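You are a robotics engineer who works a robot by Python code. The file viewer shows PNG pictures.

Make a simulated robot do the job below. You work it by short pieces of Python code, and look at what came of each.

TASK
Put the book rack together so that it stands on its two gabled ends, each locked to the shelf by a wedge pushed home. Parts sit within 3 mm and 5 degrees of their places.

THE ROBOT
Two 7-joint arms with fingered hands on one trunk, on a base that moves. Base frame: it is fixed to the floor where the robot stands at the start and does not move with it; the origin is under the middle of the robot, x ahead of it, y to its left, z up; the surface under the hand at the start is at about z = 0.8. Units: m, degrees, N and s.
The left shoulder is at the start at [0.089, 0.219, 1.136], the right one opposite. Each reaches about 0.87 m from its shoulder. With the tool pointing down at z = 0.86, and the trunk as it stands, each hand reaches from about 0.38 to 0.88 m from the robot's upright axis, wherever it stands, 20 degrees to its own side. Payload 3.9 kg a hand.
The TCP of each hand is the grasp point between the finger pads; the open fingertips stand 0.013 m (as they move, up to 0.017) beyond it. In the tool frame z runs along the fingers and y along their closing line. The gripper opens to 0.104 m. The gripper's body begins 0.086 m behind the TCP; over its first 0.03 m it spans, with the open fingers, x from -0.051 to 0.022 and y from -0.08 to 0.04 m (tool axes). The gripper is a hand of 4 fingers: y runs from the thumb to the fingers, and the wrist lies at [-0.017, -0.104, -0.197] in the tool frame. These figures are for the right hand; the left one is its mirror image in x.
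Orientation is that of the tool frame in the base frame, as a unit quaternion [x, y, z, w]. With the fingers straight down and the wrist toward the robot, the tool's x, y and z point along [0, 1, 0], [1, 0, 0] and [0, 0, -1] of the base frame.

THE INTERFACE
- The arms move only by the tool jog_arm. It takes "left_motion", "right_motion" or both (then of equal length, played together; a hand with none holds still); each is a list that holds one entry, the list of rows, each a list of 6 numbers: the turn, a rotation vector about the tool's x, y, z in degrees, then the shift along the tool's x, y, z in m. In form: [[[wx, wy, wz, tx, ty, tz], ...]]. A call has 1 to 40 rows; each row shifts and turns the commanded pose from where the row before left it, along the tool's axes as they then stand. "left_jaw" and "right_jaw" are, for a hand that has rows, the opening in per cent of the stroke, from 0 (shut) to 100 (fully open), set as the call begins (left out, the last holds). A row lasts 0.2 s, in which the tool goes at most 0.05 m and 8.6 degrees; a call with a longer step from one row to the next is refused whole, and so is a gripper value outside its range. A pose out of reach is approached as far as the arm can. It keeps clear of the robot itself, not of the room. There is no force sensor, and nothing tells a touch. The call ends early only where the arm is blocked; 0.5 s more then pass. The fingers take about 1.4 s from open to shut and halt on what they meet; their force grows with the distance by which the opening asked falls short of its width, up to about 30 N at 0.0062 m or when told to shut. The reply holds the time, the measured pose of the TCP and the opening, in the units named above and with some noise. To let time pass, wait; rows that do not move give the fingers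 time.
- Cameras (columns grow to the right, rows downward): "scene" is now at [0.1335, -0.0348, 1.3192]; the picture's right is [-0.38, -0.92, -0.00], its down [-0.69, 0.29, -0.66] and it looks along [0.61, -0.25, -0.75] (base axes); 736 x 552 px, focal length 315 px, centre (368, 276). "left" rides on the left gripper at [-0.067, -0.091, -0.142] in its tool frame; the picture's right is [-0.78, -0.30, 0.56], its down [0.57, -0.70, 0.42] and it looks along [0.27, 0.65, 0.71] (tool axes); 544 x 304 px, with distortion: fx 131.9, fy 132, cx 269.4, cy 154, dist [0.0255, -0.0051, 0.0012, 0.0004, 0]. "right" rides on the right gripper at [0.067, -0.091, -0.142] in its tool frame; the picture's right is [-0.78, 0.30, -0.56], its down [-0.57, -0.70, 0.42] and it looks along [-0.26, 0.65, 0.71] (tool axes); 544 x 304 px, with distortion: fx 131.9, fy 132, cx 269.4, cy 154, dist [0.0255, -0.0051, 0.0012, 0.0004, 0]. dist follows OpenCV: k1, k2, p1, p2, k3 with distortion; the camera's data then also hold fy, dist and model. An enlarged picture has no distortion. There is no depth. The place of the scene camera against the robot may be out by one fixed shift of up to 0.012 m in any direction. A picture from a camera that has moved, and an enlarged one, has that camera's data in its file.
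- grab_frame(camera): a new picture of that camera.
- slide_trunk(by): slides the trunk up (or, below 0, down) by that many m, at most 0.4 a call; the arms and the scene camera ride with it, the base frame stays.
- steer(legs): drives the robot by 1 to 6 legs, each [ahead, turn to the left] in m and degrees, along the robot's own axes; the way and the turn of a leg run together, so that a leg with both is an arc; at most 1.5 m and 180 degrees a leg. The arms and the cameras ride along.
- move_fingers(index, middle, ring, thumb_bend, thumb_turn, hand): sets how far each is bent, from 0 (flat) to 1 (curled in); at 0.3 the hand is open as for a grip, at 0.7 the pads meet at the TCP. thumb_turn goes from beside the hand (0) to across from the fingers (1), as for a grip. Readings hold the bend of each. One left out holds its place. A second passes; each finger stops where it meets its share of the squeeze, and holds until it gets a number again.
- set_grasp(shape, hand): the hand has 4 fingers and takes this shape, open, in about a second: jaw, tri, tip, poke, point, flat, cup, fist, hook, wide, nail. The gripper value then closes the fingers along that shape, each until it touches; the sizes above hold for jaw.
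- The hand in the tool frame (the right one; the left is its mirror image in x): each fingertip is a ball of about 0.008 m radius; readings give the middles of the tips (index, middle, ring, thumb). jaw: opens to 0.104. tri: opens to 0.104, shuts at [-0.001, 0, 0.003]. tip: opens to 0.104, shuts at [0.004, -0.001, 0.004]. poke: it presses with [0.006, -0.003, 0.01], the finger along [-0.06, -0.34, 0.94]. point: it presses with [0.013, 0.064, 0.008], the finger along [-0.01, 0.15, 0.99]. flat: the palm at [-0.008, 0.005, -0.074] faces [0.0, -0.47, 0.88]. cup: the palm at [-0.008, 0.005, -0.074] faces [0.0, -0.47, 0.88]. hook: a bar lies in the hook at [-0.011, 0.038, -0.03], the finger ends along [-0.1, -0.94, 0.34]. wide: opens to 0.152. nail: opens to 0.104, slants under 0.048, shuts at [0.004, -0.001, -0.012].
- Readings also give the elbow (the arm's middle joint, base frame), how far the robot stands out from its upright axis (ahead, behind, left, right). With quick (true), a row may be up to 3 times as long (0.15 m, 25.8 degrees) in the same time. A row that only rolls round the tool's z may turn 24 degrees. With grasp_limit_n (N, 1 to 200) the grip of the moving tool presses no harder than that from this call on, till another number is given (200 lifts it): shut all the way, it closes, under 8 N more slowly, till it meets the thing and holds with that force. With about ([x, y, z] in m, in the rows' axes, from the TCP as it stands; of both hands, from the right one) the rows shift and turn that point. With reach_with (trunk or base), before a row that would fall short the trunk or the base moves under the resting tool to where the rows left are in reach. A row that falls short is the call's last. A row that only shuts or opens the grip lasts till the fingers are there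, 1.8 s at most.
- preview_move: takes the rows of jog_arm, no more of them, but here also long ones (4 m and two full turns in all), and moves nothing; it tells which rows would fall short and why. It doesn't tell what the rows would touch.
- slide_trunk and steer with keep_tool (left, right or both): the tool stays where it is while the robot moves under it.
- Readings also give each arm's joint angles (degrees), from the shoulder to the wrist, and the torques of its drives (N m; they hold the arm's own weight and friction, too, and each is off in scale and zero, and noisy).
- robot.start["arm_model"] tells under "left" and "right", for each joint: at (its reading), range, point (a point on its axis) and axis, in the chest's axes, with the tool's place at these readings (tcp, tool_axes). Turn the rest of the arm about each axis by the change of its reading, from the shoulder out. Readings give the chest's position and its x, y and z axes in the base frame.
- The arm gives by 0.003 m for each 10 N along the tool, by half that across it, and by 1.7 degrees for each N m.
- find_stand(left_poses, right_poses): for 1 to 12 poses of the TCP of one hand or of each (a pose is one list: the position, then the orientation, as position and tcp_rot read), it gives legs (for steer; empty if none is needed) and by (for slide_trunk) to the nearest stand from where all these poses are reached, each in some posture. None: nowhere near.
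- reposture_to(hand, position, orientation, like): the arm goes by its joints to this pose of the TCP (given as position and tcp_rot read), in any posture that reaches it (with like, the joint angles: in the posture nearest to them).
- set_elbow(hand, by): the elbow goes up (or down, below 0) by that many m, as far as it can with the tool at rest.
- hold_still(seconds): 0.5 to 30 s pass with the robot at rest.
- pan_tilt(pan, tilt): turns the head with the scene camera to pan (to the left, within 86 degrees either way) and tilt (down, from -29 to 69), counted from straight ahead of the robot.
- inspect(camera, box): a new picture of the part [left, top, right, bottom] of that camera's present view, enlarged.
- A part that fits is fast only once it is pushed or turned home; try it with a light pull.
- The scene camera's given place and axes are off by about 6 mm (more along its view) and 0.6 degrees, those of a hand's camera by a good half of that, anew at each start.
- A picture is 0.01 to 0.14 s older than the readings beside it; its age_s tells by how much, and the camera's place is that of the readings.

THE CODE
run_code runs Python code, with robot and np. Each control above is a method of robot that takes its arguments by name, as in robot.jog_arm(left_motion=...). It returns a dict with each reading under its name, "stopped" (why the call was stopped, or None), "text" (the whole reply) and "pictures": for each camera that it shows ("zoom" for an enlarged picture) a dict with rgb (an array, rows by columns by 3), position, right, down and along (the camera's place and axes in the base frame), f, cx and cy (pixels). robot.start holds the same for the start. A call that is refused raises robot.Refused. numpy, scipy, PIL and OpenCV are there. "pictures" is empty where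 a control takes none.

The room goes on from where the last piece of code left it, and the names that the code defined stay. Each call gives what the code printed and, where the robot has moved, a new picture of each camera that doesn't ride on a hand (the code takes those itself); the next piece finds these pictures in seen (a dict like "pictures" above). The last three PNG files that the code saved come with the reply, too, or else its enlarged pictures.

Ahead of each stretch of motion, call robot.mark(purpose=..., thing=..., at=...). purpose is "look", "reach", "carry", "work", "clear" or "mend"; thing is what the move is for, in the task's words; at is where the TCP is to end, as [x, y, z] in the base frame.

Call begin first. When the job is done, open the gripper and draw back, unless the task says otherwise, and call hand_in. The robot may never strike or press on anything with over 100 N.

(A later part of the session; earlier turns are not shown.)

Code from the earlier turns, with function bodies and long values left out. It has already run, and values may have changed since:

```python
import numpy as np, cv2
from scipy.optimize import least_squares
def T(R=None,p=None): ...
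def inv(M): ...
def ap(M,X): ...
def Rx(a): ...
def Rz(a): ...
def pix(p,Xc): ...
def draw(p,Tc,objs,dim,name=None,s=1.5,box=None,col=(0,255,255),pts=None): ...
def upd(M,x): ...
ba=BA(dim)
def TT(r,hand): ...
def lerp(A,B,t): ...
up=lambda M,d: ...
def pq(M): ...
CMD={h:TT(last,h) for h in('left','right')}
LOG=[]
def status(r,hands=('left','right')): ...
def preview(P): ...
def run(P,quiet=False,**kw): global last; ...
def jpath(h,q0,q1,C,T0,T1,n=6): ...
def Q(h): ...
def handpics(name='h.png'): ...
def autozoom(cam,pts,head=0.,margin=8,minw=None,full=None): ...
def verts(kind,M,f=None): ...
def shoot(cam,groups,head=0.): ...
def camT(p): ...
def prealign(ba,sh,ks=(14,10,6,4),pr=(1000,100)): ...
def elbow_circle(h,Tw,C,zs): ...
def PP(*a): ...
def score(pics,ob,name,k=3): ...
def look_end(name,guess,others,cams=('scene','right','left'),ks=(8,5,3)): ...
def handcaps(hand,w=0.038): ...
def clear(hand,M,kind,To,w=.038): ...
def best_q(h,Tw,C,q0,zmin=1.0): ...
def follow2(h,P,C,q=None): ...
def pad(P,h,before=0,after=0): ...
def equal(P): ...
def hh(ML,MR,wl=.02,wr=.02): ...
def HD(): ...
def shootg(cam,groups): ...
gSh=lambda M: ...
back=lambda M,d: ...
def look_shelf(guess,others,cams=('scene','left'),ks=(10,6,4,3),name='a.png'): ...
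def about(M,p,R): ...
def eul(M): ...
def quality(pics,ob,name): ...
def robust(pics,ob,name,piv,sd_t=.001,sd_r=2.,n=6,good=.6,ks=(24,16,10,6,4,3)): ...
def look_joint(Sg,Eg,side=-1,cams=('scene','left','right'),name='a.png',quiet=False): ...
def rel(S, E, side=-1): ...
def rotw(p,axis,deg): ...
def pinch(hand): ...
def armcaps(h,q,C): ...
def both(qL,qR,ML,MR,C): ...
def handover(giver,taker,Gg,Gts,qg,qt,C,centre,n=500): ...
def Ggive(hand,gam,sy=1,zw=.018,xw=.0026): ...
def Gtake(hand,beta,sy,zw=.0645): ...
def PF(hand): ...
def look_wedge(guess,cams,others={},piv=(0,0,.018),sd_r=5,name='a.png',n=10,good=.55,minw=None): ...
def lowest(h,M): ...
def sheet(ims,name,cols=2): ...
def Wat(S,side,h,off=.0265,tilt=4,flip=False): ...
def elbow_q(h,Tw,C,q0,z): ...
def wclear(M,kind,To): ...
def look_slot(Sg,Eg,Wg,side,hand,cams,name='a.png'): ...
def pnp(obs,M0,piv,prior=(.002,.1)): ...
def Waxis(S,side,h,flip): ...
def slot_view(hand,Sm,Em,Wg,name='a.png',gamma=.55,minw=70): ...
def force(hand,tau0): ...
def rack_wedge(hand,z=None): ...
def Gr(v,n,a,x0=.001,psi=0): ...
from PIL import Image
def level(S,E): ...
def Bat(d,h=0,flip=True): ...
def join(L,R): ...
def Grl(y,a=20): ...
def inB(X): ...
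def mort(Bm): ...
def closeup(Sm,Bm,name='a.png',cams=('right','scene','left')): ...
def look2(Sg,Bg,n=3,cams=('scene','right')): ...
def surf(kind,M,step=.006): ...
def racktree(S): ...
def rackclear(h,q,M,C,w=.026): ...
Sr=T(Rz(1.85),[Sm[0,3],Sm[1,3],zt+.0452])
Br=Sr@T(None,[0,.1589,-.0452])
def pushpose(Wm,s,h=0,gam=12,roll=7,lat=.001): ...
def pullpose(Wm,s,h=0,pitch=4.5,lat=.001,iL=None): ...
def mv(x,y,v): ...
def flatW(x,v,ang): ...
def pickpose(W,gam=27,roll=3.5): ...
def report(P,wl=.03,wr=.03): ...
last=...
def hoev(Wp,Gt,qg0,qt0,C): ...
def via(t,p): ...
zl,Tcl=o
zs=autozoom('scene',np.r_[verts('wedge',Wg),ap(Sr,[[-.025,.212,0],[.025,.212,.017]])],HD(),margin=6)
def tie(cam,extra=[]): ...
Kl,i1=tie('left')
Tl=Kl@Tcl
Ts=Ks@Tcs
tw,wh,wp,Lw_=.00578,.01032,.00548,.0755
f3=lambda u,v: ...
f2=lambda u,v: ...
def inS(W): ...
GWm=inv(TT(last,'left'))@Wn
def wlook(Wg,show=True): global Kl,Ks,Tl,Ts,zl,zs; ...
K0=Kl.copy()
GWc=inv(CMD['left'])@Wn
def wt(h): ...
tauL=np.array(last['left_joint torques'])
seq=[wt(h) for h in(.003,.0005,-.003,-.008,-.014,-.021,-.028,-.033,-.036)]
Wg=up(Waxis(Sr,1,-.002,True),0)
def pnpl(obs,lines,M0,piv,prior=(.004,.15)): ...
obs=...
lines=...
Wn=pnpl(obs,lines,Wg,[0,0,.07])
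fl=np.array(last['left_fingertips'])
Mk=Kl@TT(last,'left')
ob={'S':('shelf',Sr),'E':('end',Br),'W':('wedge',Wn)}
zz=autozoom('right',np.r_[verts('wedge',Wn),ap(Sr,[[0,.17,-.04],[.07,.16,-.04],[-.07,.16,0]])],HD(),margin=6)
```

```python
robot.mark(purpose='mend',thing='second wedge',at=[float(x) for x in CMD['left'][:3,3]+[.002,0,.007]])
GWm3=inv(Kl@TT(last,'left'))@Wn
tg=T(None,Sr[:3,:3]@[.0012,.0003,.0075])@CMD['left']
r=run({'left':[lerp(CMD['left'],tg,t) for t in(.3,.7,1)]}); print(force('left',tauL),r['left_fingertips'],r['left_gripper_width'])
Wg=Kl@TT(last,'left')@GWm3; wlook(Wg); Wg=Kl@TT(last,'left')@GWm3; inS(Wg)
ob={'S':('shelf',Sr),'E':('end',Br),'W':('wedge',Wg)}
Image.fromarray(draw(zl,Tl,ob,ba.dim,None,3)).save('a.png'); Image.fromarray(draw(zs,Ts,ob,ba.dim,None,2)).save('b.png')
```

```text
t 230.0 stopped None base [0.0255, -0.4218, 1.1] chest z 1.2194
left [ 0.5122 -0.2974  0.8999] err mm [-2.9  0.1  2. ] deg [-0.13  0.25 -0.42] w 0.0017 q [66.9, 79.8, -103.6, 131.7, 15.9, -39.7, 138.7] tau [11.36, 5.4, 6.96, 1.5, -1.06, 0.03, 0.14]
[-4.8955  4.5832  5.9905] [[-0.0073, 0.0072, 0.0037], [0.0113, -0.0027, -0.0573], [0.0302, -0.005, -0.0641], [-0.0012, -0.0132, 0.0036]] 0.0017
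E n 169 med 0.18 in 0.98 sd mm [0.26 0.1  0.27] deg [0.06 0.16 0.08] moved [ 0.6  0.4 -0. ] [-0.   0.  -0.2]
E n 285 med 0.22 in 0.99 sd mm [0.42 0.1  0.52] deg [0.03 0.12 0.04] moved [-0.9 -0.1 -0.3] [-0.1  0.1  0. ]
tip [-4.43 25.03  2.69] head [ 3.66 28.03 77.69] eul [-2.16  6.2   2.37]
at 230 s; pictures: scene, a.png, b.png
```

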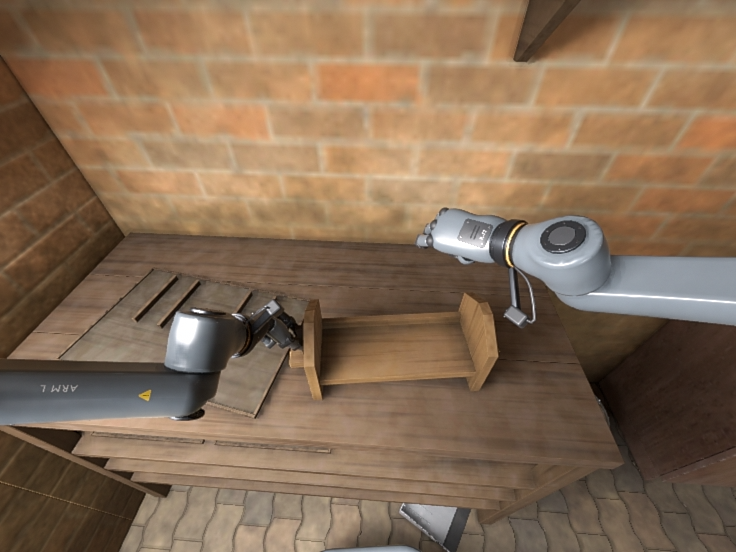

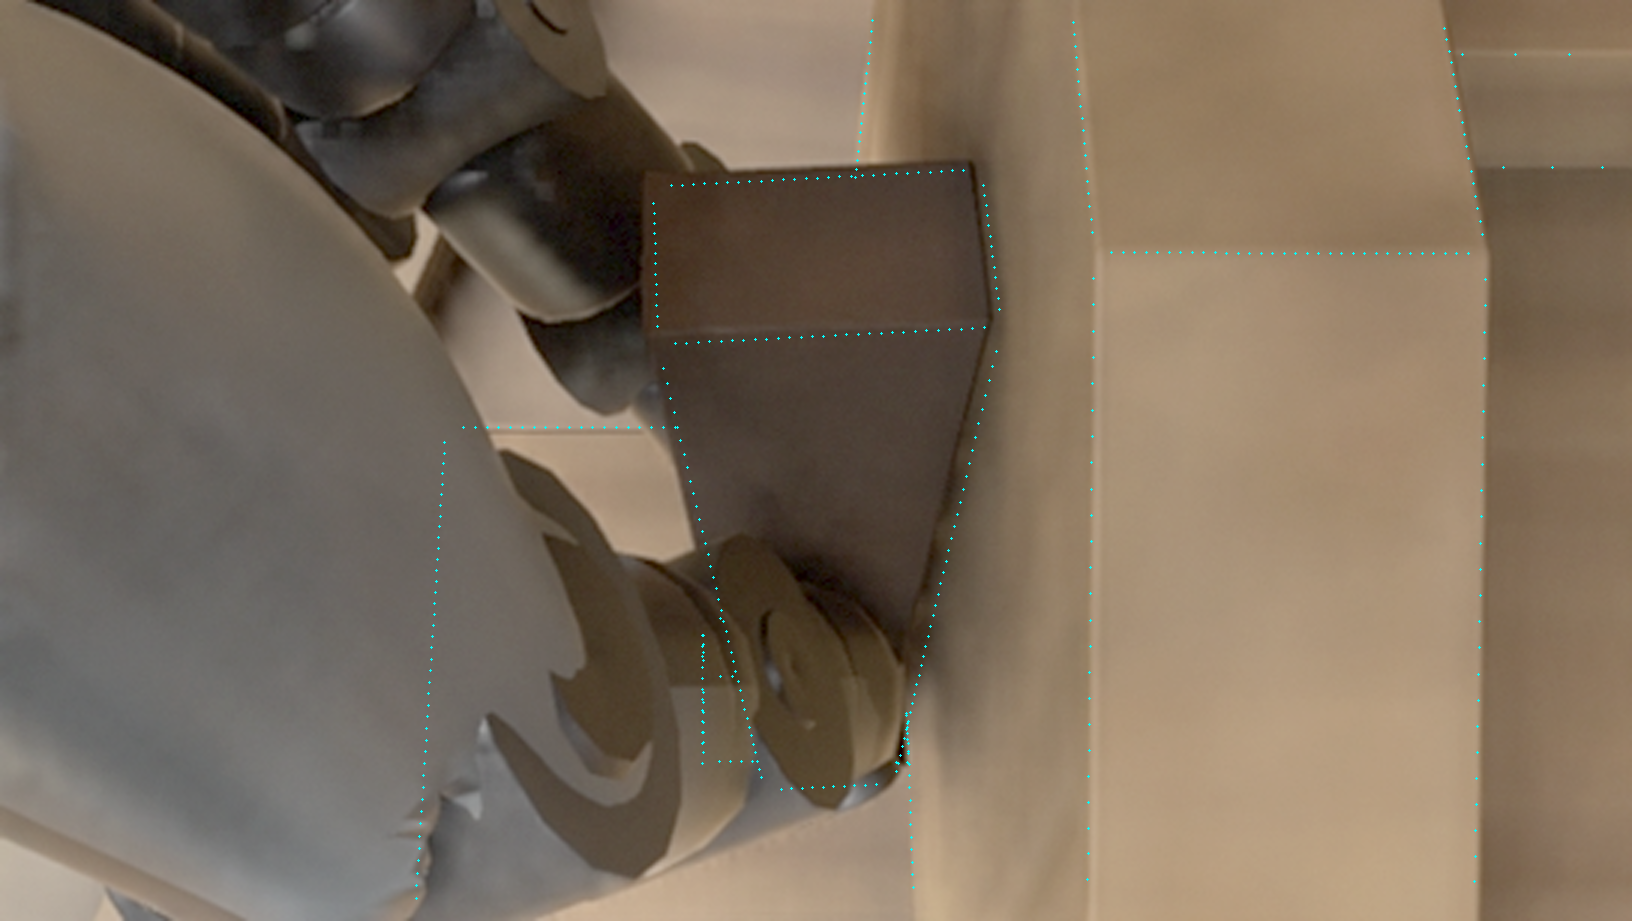

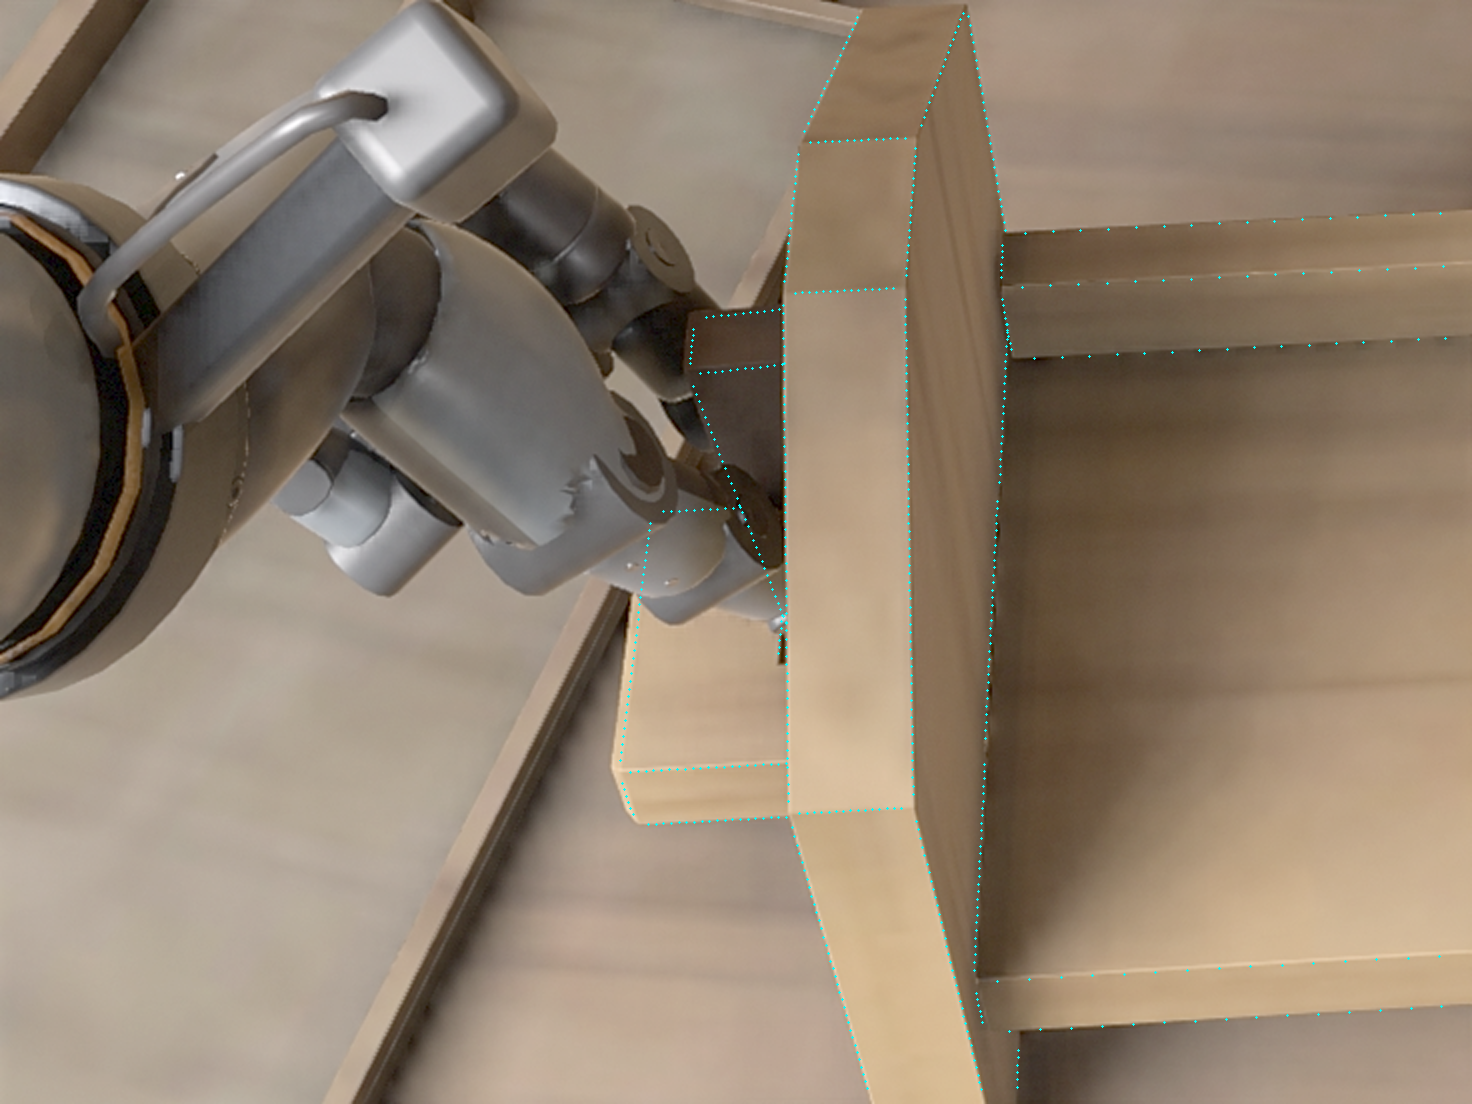

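```python
obs=[(zl,Tl,[-tw,-wh,Lw_],f3(643,174),.8),(zl,Tl,[-tw,wh,Lw_],f3(974,160),.7),(zl,Tl,[tw,wh,Lw_],f3(993,316),.7),(zl,Tl,[tw,-wh,Lw_],f3(646,336),.8),
     (zs,Ts,[-tw,-wh,Lw_],f2(690,314),1.),(zs,Ts,[tw,-wh,Lw_],f2(685,371),1.)]
lines=[(zl,Tl,[[tw,-wh,Lw_],[tw,-wp,0]],f3(693,547),.7),(zl,Tl,[[tw,wh,Lw_],[tw,wp,0]],f3(912,625),1.)]
Wn=pnpl(obs,lines,Wg,[0,0,.034],prior=(.001,.015)); inS(Wn)
Mk=Kl@TT(last,'left'); GWk=inv(Mk)@Wn
Wt=Sr@T(Rx(-3.3)@Rz(180),[-.0002,.15+.0262,.0172+.0035]); inS(Wt)
tg=T(None,[.0012,0,-.0015])@inv(Kl)@Wt@inv(GWk)
print(tg[:3,3]-CMD['left'][:3,3],clear('left',Wt@inv(GWk),'end',Br,.008))
r=run({'left':[lerp(CMD['left'],tg,t) for t in(.12,.38,.68,.9,1)]}); print(force('left',tauL),r['left_fingertips'],r['left_gripper_width'])
Wg=Kl@TT(last,'left')@GWk; wlook(Wg); Wg=Kl@TT(last,'left')@GWk; inS(Wg)
ob={'S':('shelf',Sr),'E':('end',Br),'W':('wedge',Wg)}
Image.fromarray(draw(zl,Tl,ob,ba.dim,None,3)).save('a.png'); Image.fromarray(draw(zs,Ts,ob,ba.dim,None,2)).save('b.png')
```

```text
res [ 0.1  0.5 -0.8 -0.1 -0.2  0.8  0.7 -0.9  0.  -0.1 -0.3 -0.4  0.3  0.6] sd [0.43 0.16 0.41] [0.25 0.52 0.36]
tip [-3.69 26.78  3.45] head [ 4.03 28.71 78.53] eul [-1.34  5.9   2.5 ]
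tip [-0.2 26.2  3.5] head [-0.2  30.55 78.87] eul [-3.3 -0.  -0. ]
[-0.0012  0.0006  0.0003] 0.005965481657593846
t 231.2 stopped None base [0.0255, -0.4218, 1.1] chest z 1.2194
left [ 0.5126 -0.2969  0.8995] err mm [-1.3 -0.   1.3] deg [ 0.25 -0.01 -0.05] w 0.0032 q [60.3, 81.2, -100.7, 130.5, 1.9, -36.2, 143.6] tau [10.34, 5.7, 6.52, 1.51, -1.06, 0.08, 0.25]
[-5.8688  5.3244  5.2748] [[-0.007, 0.0067, 0.0046], [0.0113, -0.0027, -0.0573], [0.0302, -0.005, -0.0641], [0.001, -0.0133, 0.0032]] 0.0032
E n 182 med 0.24 in 0.96 sd mm [0.17 0.12 0.24] deg [0.06 0.13 0.09] moved [ 0.1 -0.9 -1.4] [-0.1  0.1 -0.2]
E n 285 med 0.21 in 0.97 sd mm [0.42 0.1  0.52] deg [0.03 0.13 0.04] moved [-1.1 -0.1  0. ] [-0.1  0.1  0.1]
tip [ 0.21 27.63  4.66] head [ 0.09 31.55 80.05] eul [-2.98 -0.09 -0.01]
at 231 s; pictures: scene, a.png, b.png
```

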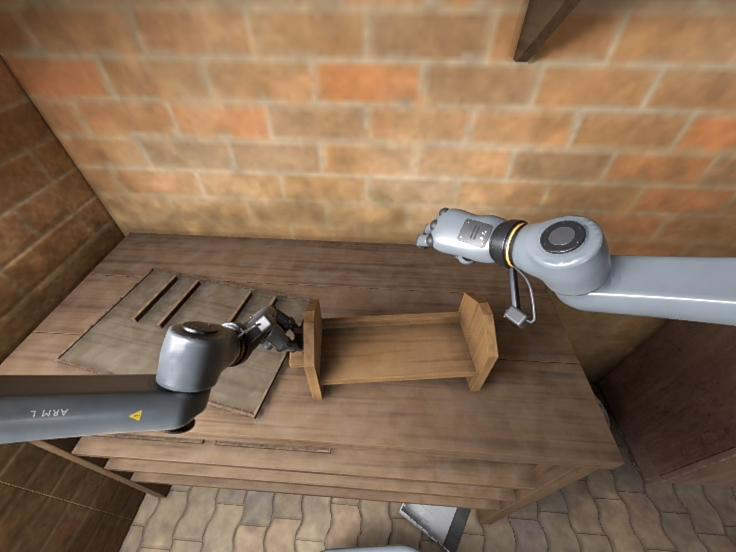

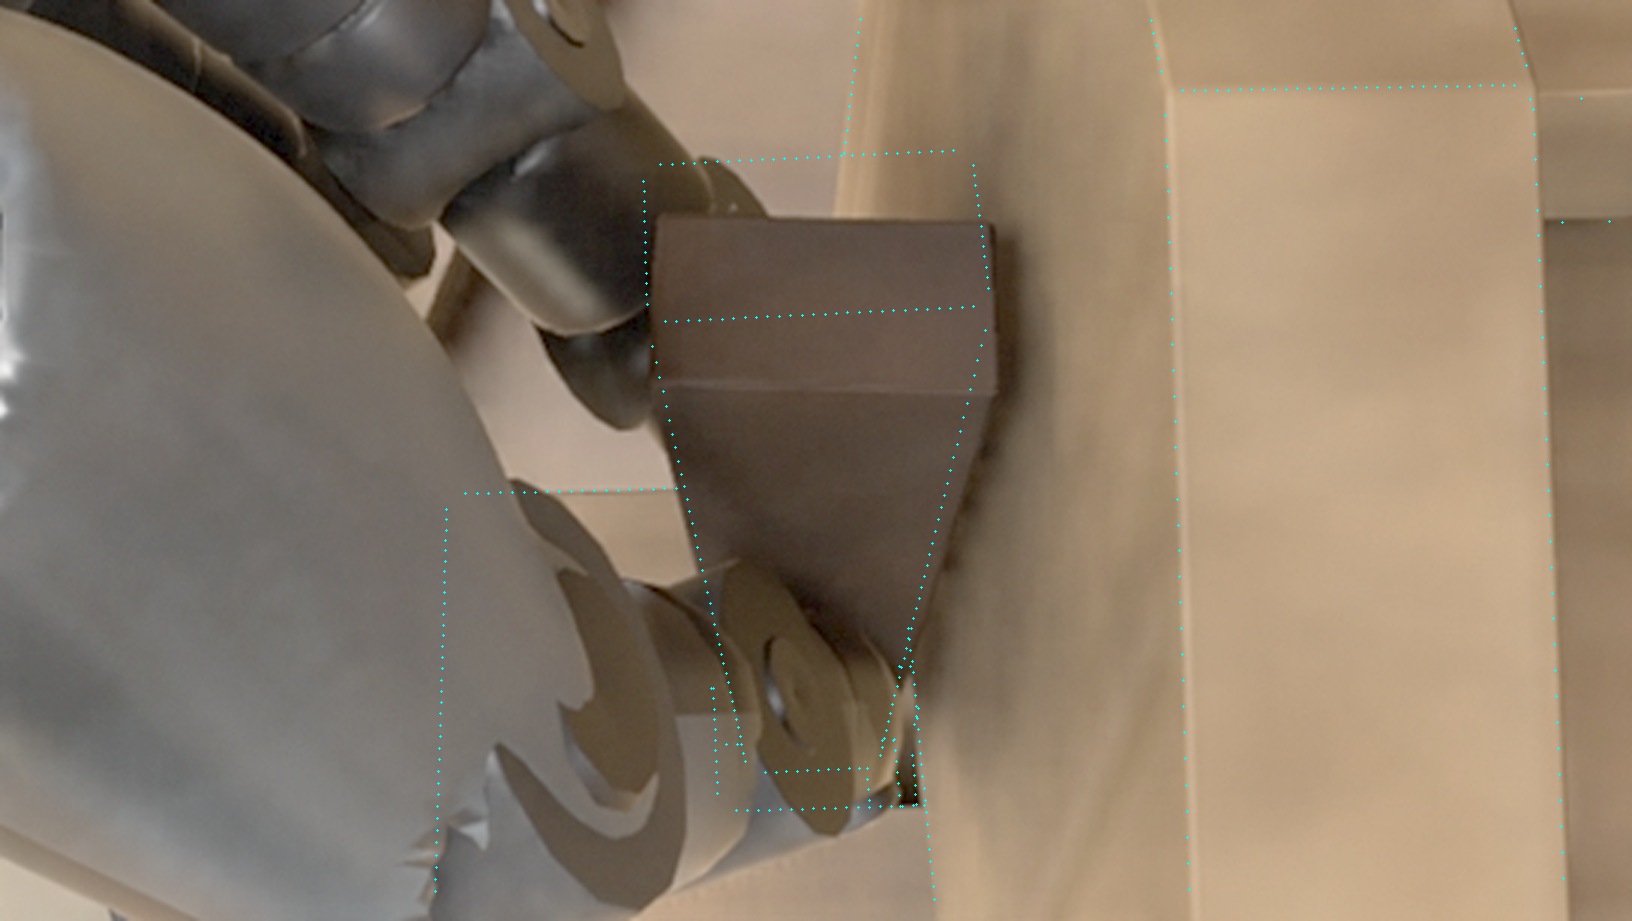

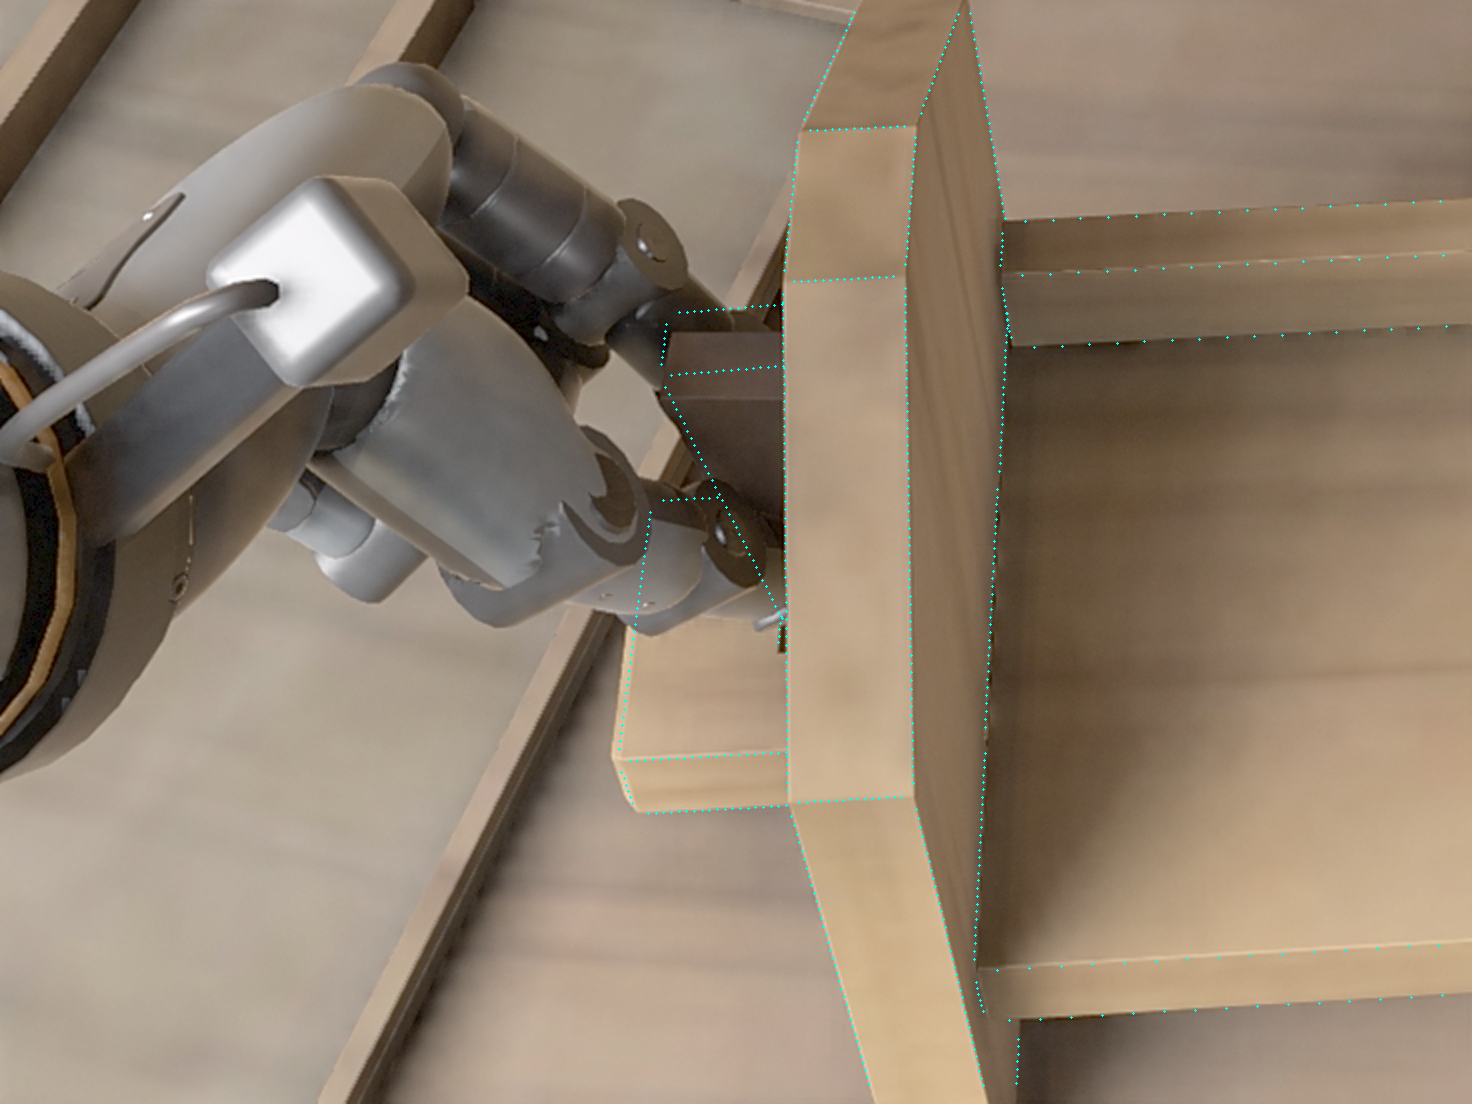

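```python
obs=[(zl,Tl,[-tw,-wh,Lw_],f3(657,213),.8),(zl,Tl,[-tw,wh,Lw_],f3(997,224),.7),(zl,Tl,[tw,wh,Lw_],f3(998,396),.7),(zl,Tl,[tw,-wh,Lw_],f3(650,383),.8),
     (zs,Ts,[-tw,-wh,Lw_],f2(671,333),1.),(zs,Ts,[tw,-wh,Lw_],f2(659,398),1.)]
lines=[(zl,Tl,[[tw,-wh,Lw_],[tw,-wp,0]],f3(701,570),.7),(zl,Tl,[[tw,wh,Lw_],[tw,wp,0]],f3(915,650),1.),(zs,Ts,[[tw,-wh,Lw_],[tw,-wp,0]],f2(708,481),1.5)]
Wn=pnpl(obs,lines,Wg,[0,0,.034],prior=(.002,.15)); inS(Wn)
Mk=Kl@TT(last,'left'); fl=np.array(last['left_fingertips']); print('tips in wedge',ap(inv(Wn)@Mk,fl[[0,3]])*1e3,last['left_bend'])
ob={'S':('shelf',Sr),'E':('end',Br),'W':('wedge',Wn)}
Image.fromarray(draw(zl,Tl,ob,ba.dim,None,3)).save('a.png'); Image.fromarray(draw(zs,Ts,ob,ba.dim,None,2)).save('b.png')
for l in LOG[-9:]: print(l['clock'],l['left_bend'],l['left_fingertips'][0],l['left_fingertips'][3],l['left_gripper_width'])
```

```text
res [ 1.5 -0.  -0.4 -0.5  0.  -0.2 -0.7  0.3  0.2 -0.1 -0.5  0.8 -0.2 -0.1 -0.1] sd [0.44 0.15 0.45] [0.24 0.58 0.36]
tip [ 2.45 26.79  4.89] head [-4.67 31.19 79.93] eul [-3.09 -5.56 -5.2 ]
tips in wedge [[-8.3862 -4.0765 31.4316]
 [13.1825 -3.8999 32.2814]] [0.7, 1.0, 1.0, 0.67, 1.0]
216.4 [0.6, 0.93, 0.95, 0.59, 1.0] [-0.0098, 0.0193, 0.0036] [-0.0003, -0.0213, 0.0027] 0.0262
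218.1 [0.6, 0.93, 0.95, 0.59, 1.0] [-0.0098, 0.0193, 0.0036] [-0.0003, -0.0213, 0.0027] 0.0262
219.6 [0.68, 0.97, 0.99, 0.68, 1.0] [-0.007, 0.0085, 0.0046] [0.0019, -0.0114, 0.003] 0.0034
221.3 [0.68, 1.0, 1.0, 0.67, 1.0] [-0.007, 0.0085, 0.0046] [0.0019, -0.0114, 0.003] 0.0037
225.4 [0.69, 1.0, 1.0, 0.67, 1.0] [-0.0069, 0.009, 0.0039] [-0.0004, -0.0118, 0.003] 0.0038
226.8 [0.69, 1.0, 1.0, 0.67, 1.0] [-0.0069, 0.009, 0.0039] [-0.0004, -0.0118, 0.003] 0.0038
229.0 [0.69, 1.0, 1.0, 0.68, 1.0] [-0.0073, 0.0072, 0.0037] [-0.0012, -0.0132, 0.0036] 0.0018
230.0 [0.69, 1.0, 1.0, 0.68, 1.0] [-0.0073, 0.0072, 0.0037] [-0.0012, -0.0132, 0.0036] 0.0017
231.2 [0.7, 1.0, 1.0, 0.67, 1.0] [-0.007, 0.0067, 0.0046] [0.001, -0.0133, 0.0032] 0.0032
at 231 s; pictures: a.png, b.png
```

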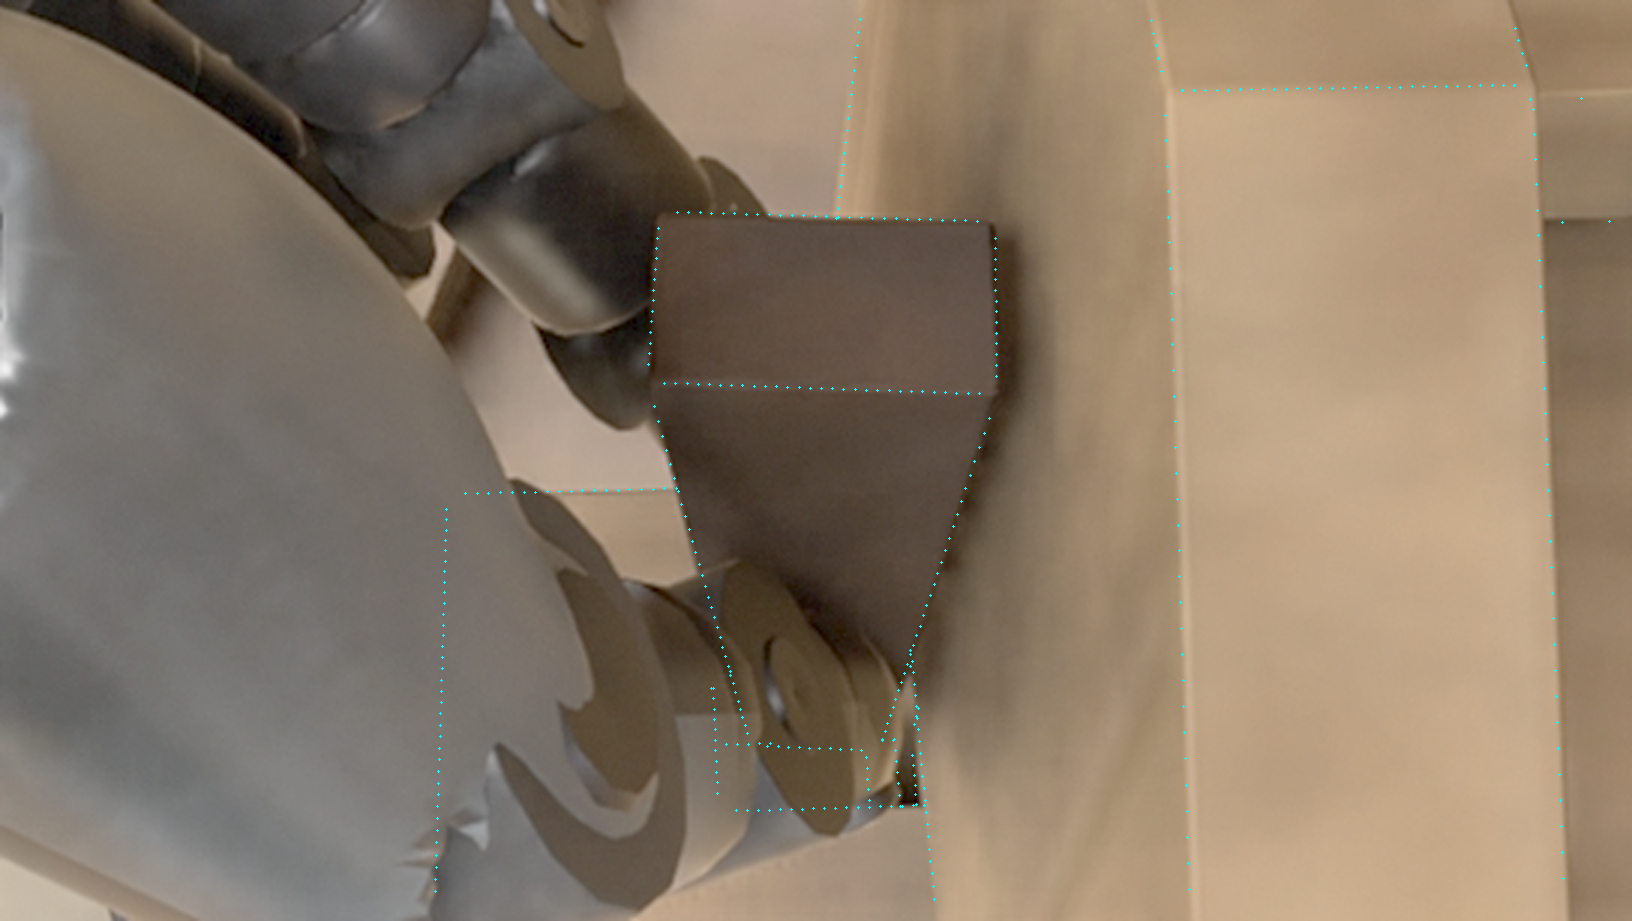

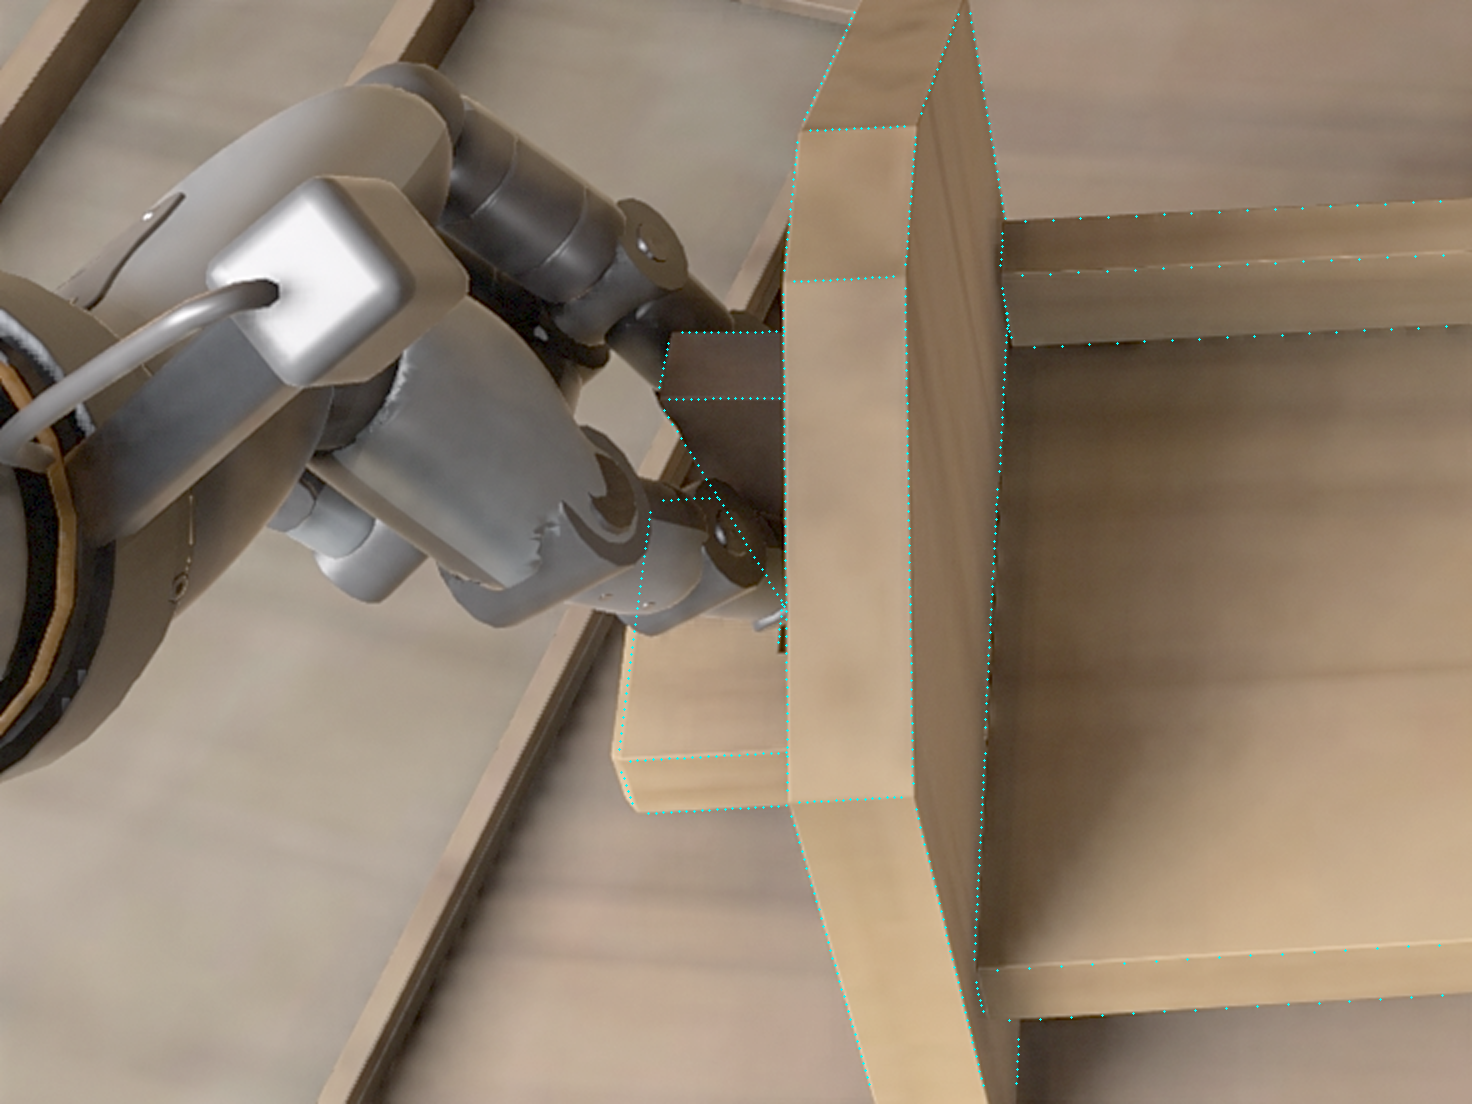

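```python
tipW=inv(Kl)@Wn; c=tipW[:3,3]
Dm=T(None,Sr[:3,:3]@[-.0013,-.0007,0])@rotw(c,Sr[:3,1],2.8)@rotw(c,[0,0,1],2.6)
t1=up(Dm@CMD['left'],-.002); t2=up(Dm@CMD['left'],-.008)
GWk=inv(Mk)@Wn
r=run({'left':[lerp(CMD['left'],t1,.35),lerp(CMD['left'],t1,.8),t1,lerp(t1,t2,.35),lerp(t1,t2,.7),t2]}); print(force('left',tauL),r['left_fingertips'],r['left_gripper_width'])
Wg=Kl@TT(last,'left')@GWk; wlook(Wg); Wg=Kl@TT(last,'left')@GWk; inS(Wg)
ob={'S':('shelf',Sr),'E':('end',Br),'W':('wedge',Wg)}
Image.fromarray(draw(zl,Tl,ob,ba.dim,None,3)).save('a.png'); Image.fromarray(draw(zs,Ts,ob,ba.dim,None,2)).save('b.png')
```

```text
t 233.2 stopped None base [0.0255, -0.4218, 1.1] chest z 1.216
left [ 0.5109 -0.2968  0.8914] err mm [-2.7  0.9  1.1] deg [ 0.1  -0.15  0.04] w 0.0034 q [63.2, 80.1, -103.4, 130.9, 5.3, -38.3, 145.2] tau [9.12, 4.95, 5.53, 2.56, -1.08, 0.08, 0.23]
[-8.2053  5.3524  4.863 ] [[-0.007, 0.0067, 0.0046], [0.0113, -0.0027, -0.0573], [0.0302, -0.005, -0.0641], [0.001, -0.0133, 0.0032]] 0.0034
E n 184 med 0.2 in 0.97 sd mm [0.15 0.11 0.24] deg [0.06 0.11 0.08] moved [-0.1 -0.3 -1. ] [-0.1  0.1 -0.2]
E n 287 med 0.22 in 0.98 sd mm [0.43 0.1  0.53] deg [0.03 0.13 0.04] moved [-1.1 -0.2 -0. ] [-0.1  0.1  0.1]
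tip [ 0.06 26.41 -3.65] head [-3.82 30.68 71.63] eul [-3.18 -3.02 -2.45]
at 233 s; pictures: scene, a.png, b.png
```

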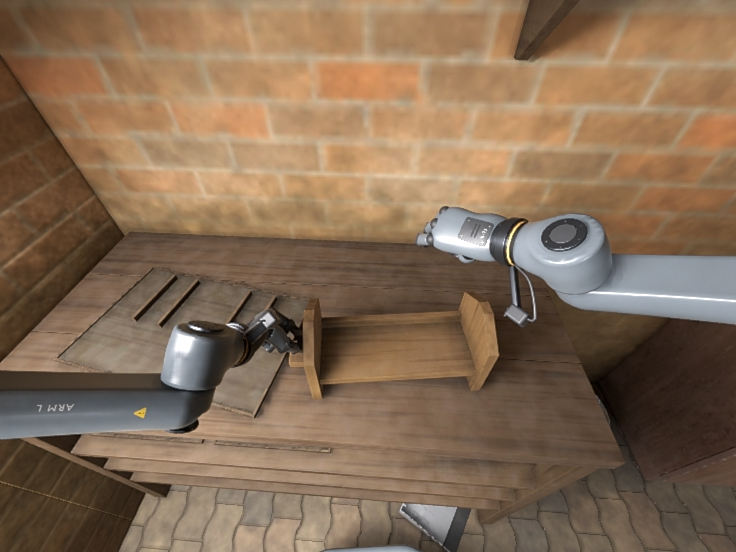

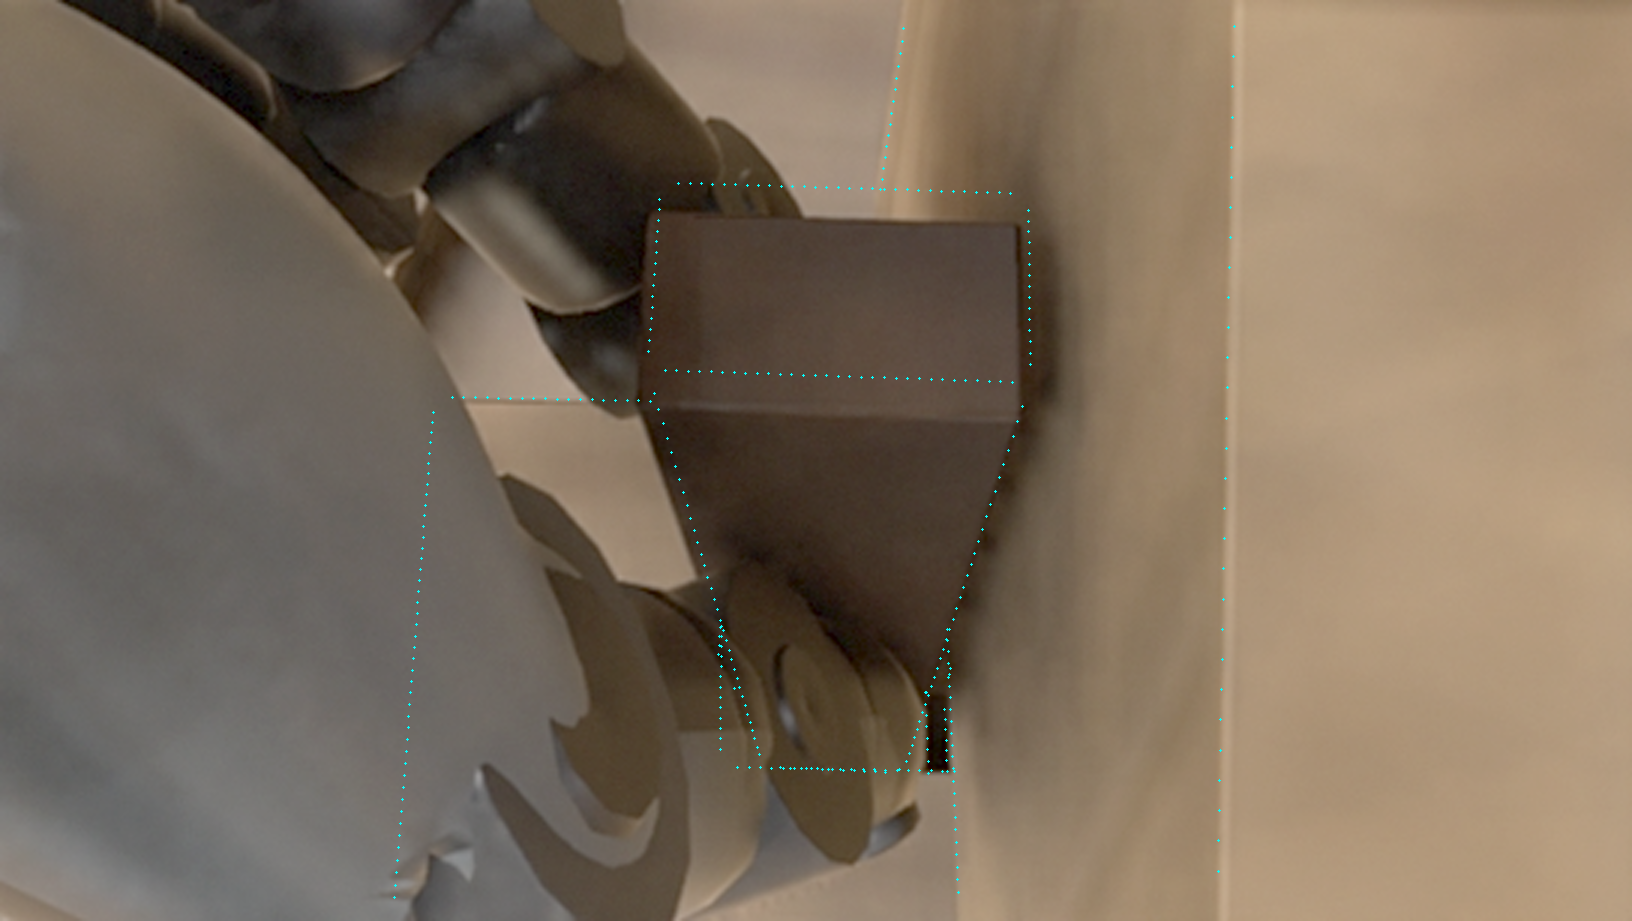

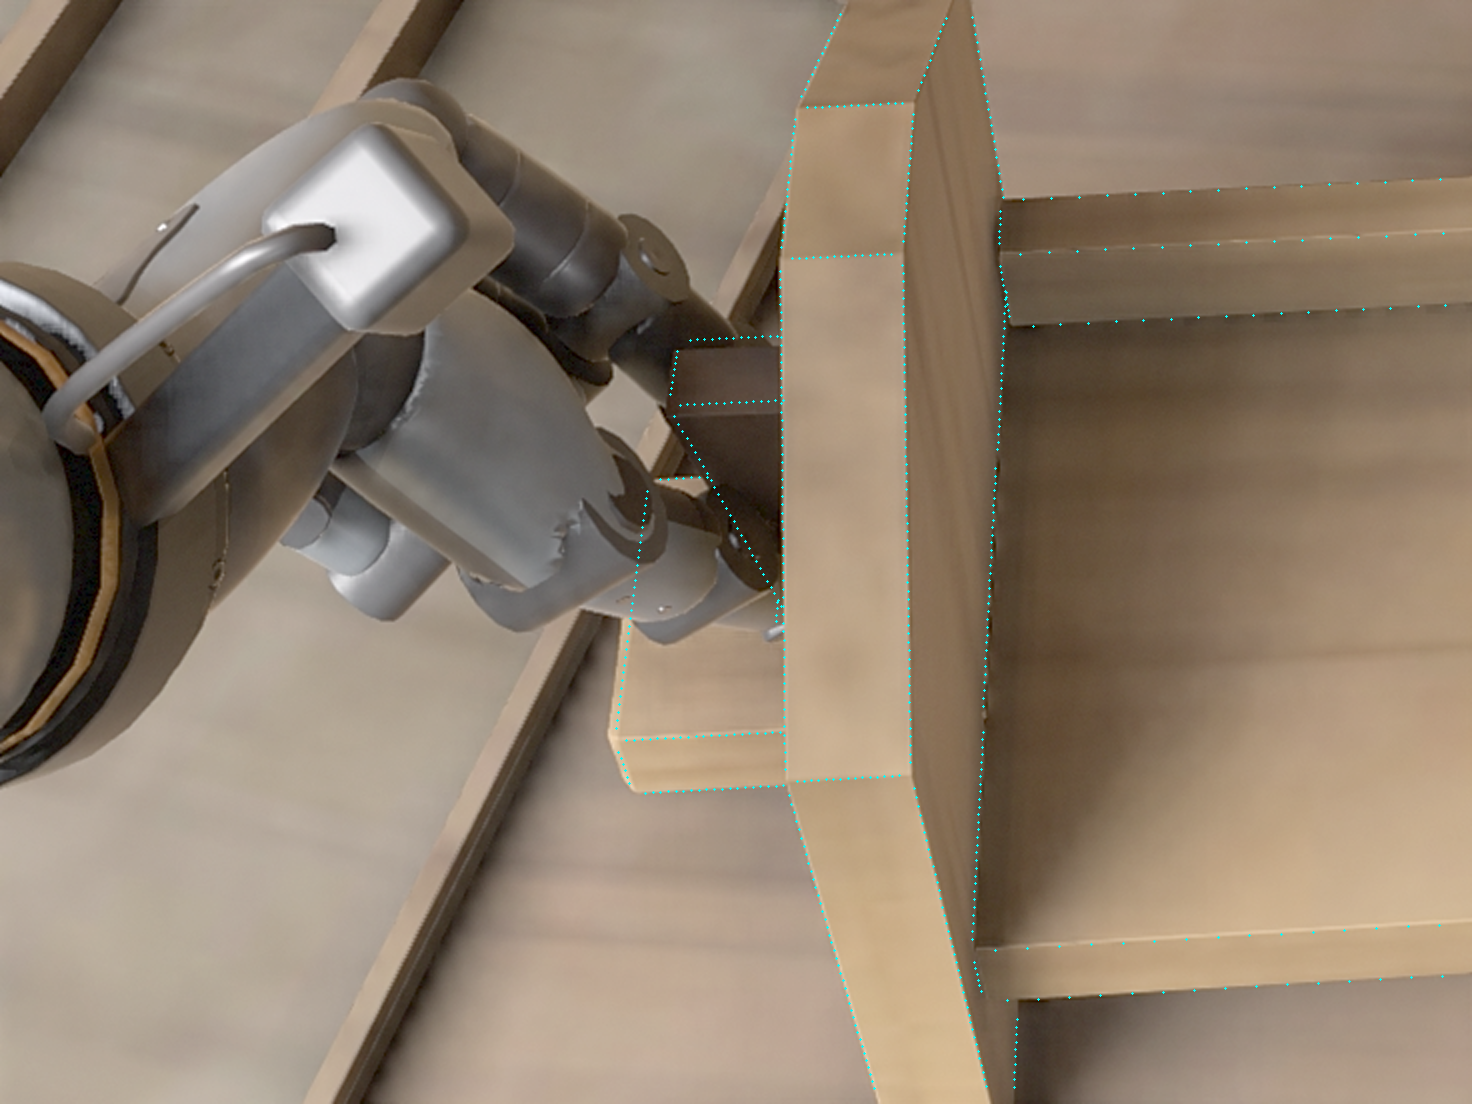

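```python
obs=[(zl,Tl,[-tw,-wh,Lw_],f3(648,210),.8),(zl,Tl,[-tw,wh,Lw_],f3(1020,225),.7),(zl,Tl,[tw,wh,Lw_],f3(1021,420),.7),(zl,Tl,[tw,-wh,Lw_],f3(637,404),.8),
     (zs,Ts,[-tw,-wh,Lw_],f2(679,350),1.2),(zs,Ts,[tw,-wh,Lw_],f2(667,416),1.2)]
lines=[(zl,Tl,[[tw,-wh,Lw_],[tw,-wp,0]],f3(697,580),.7),(zl,Tl,[[tw,wh,Lw_],[tw,wp,0]],f3(935,660),1.3),(zs,Ts,[[tw,-wh,Lw_],[tw,-wp,0]],f2(705,480),1.5)]
Wn=pnpl(obs,lines,Wg,[0,0,.034],prior=(.002,.15)); inS(Wn)
Mk=Kl@TT(last,'left'); fl=np.array(last['left_fingertips']); print('tips in wedge',ap(inv(Wn)@Mk,fl[[0,3]])*1e3,'in slot',ap(inv(Sr@T(None,[0,.15,.0172]))@Mk,fl[[0,3]])*1e3)
```

```text
res [ 1.6  0.5  0.2 -0.2 -0.5 -0.4 -0.1 -0.2 -1.6  0.5 -0.9  0.8  0.1 -0.2 -0.5] sd [0.43 0.17 0.49] [0.26 0.57 0.33]
tip [ 1.58 26.84 -4.05] head [-5.44 31.26 70.99] eul [-3.23 -5.41 -2.77]
tips in wedge [[-8.211  -3.6027 31.5769]
 [13.3019 -3.2795 33.3235]] in slot [[  6.9908  31.9083  27.9226]
 [-14.5798  32.6683  27.6198]]
at 233 s; pictures: none, as the robot has not moved
```

```python
c=ap(inv(Kl)@Wn,[0,0,.032])
t1=T(None,Sr[:3,:3]@[.0026,-.0002,-.003])@rotw(c,Sr[:3,1],3.0)@rotw(c,[0,0,1],1.0)@CMD['left']
t2=T(None,Sr[:3,:3]@[0,-.0008,-.0105])@t1
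GWk=inv(Mk)@Wn
robot.mark(purpose='work',thing='second wedge',at=[float(x) for x in t2[:3,3]])
r=run({'left':[lerp(CMD['left'],t1,.4),t1,lerp(t1,t2,.3),lerp(t1,t2,.62),lerp(t1,t2,.88),t2]}); print(force('left',tauL),r['left_fingertips'],r['left_gripper_width'])
Wg=Kl@TT(last,'left')@GWk; wlook(Wg); Wg=Kl@TT(last,'left')@GWk; inS(Wg)
ob={'S':('shelf',Sr),'E':('end',Br),'W':('wedge',Wg)}
Image.fromarray(draw(zl,Tl,ob,ba.dim,None,3)).save('a.png'); Image.fromarray(draw(zs,Ts,ob,ba.dim,None,2)).save('b.png')
```

```text
t 235.5 stopped None base [0.0255, -0.4218, 1.1] chest z 1.216
left [ 0.514  -0.2982  0.8778] err mm [-2.1  0.4  1.2] deg [ 0.2   0.1  -0.09] w 0.0034 q [64.2, 77.8, -103.9, 128.9, 10.8, -38.2, 143.5] tau [11.49, 4.26, 7.01, 1.57, -1.11, -0.01, 0.25]
[-2.3042  2.3184  3.5789] [[-0.007, 0.0067, 0.0046], [0.0113, -0.0027, -0.0573], [0.0302, -0.005, -0.0641], [0.001, -0.0133, 0.0032]] 0.0034
E n 177 med 0.19 in 0.97 sd mm [0.24 0.1  0.22] deg [0.06 0.16 0.08] moved [ 0.3  0.5 -0.4] [-0.1  0.1 -0.1]
E n 288 med 0.21 in 0.98 sd mm [0.43 0.1  0.52] deg [0.03 0.13 0.04] moved [-1.1 -0.1  0. ] [-0.1  0.1  0.1]
tip [  2.51  24.63 -18.44] head [-0.25 28.86 56.89] eul [-3.18 -2.14 -1.91]
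at 236 s; pictures: scene, a.png, b.png
```

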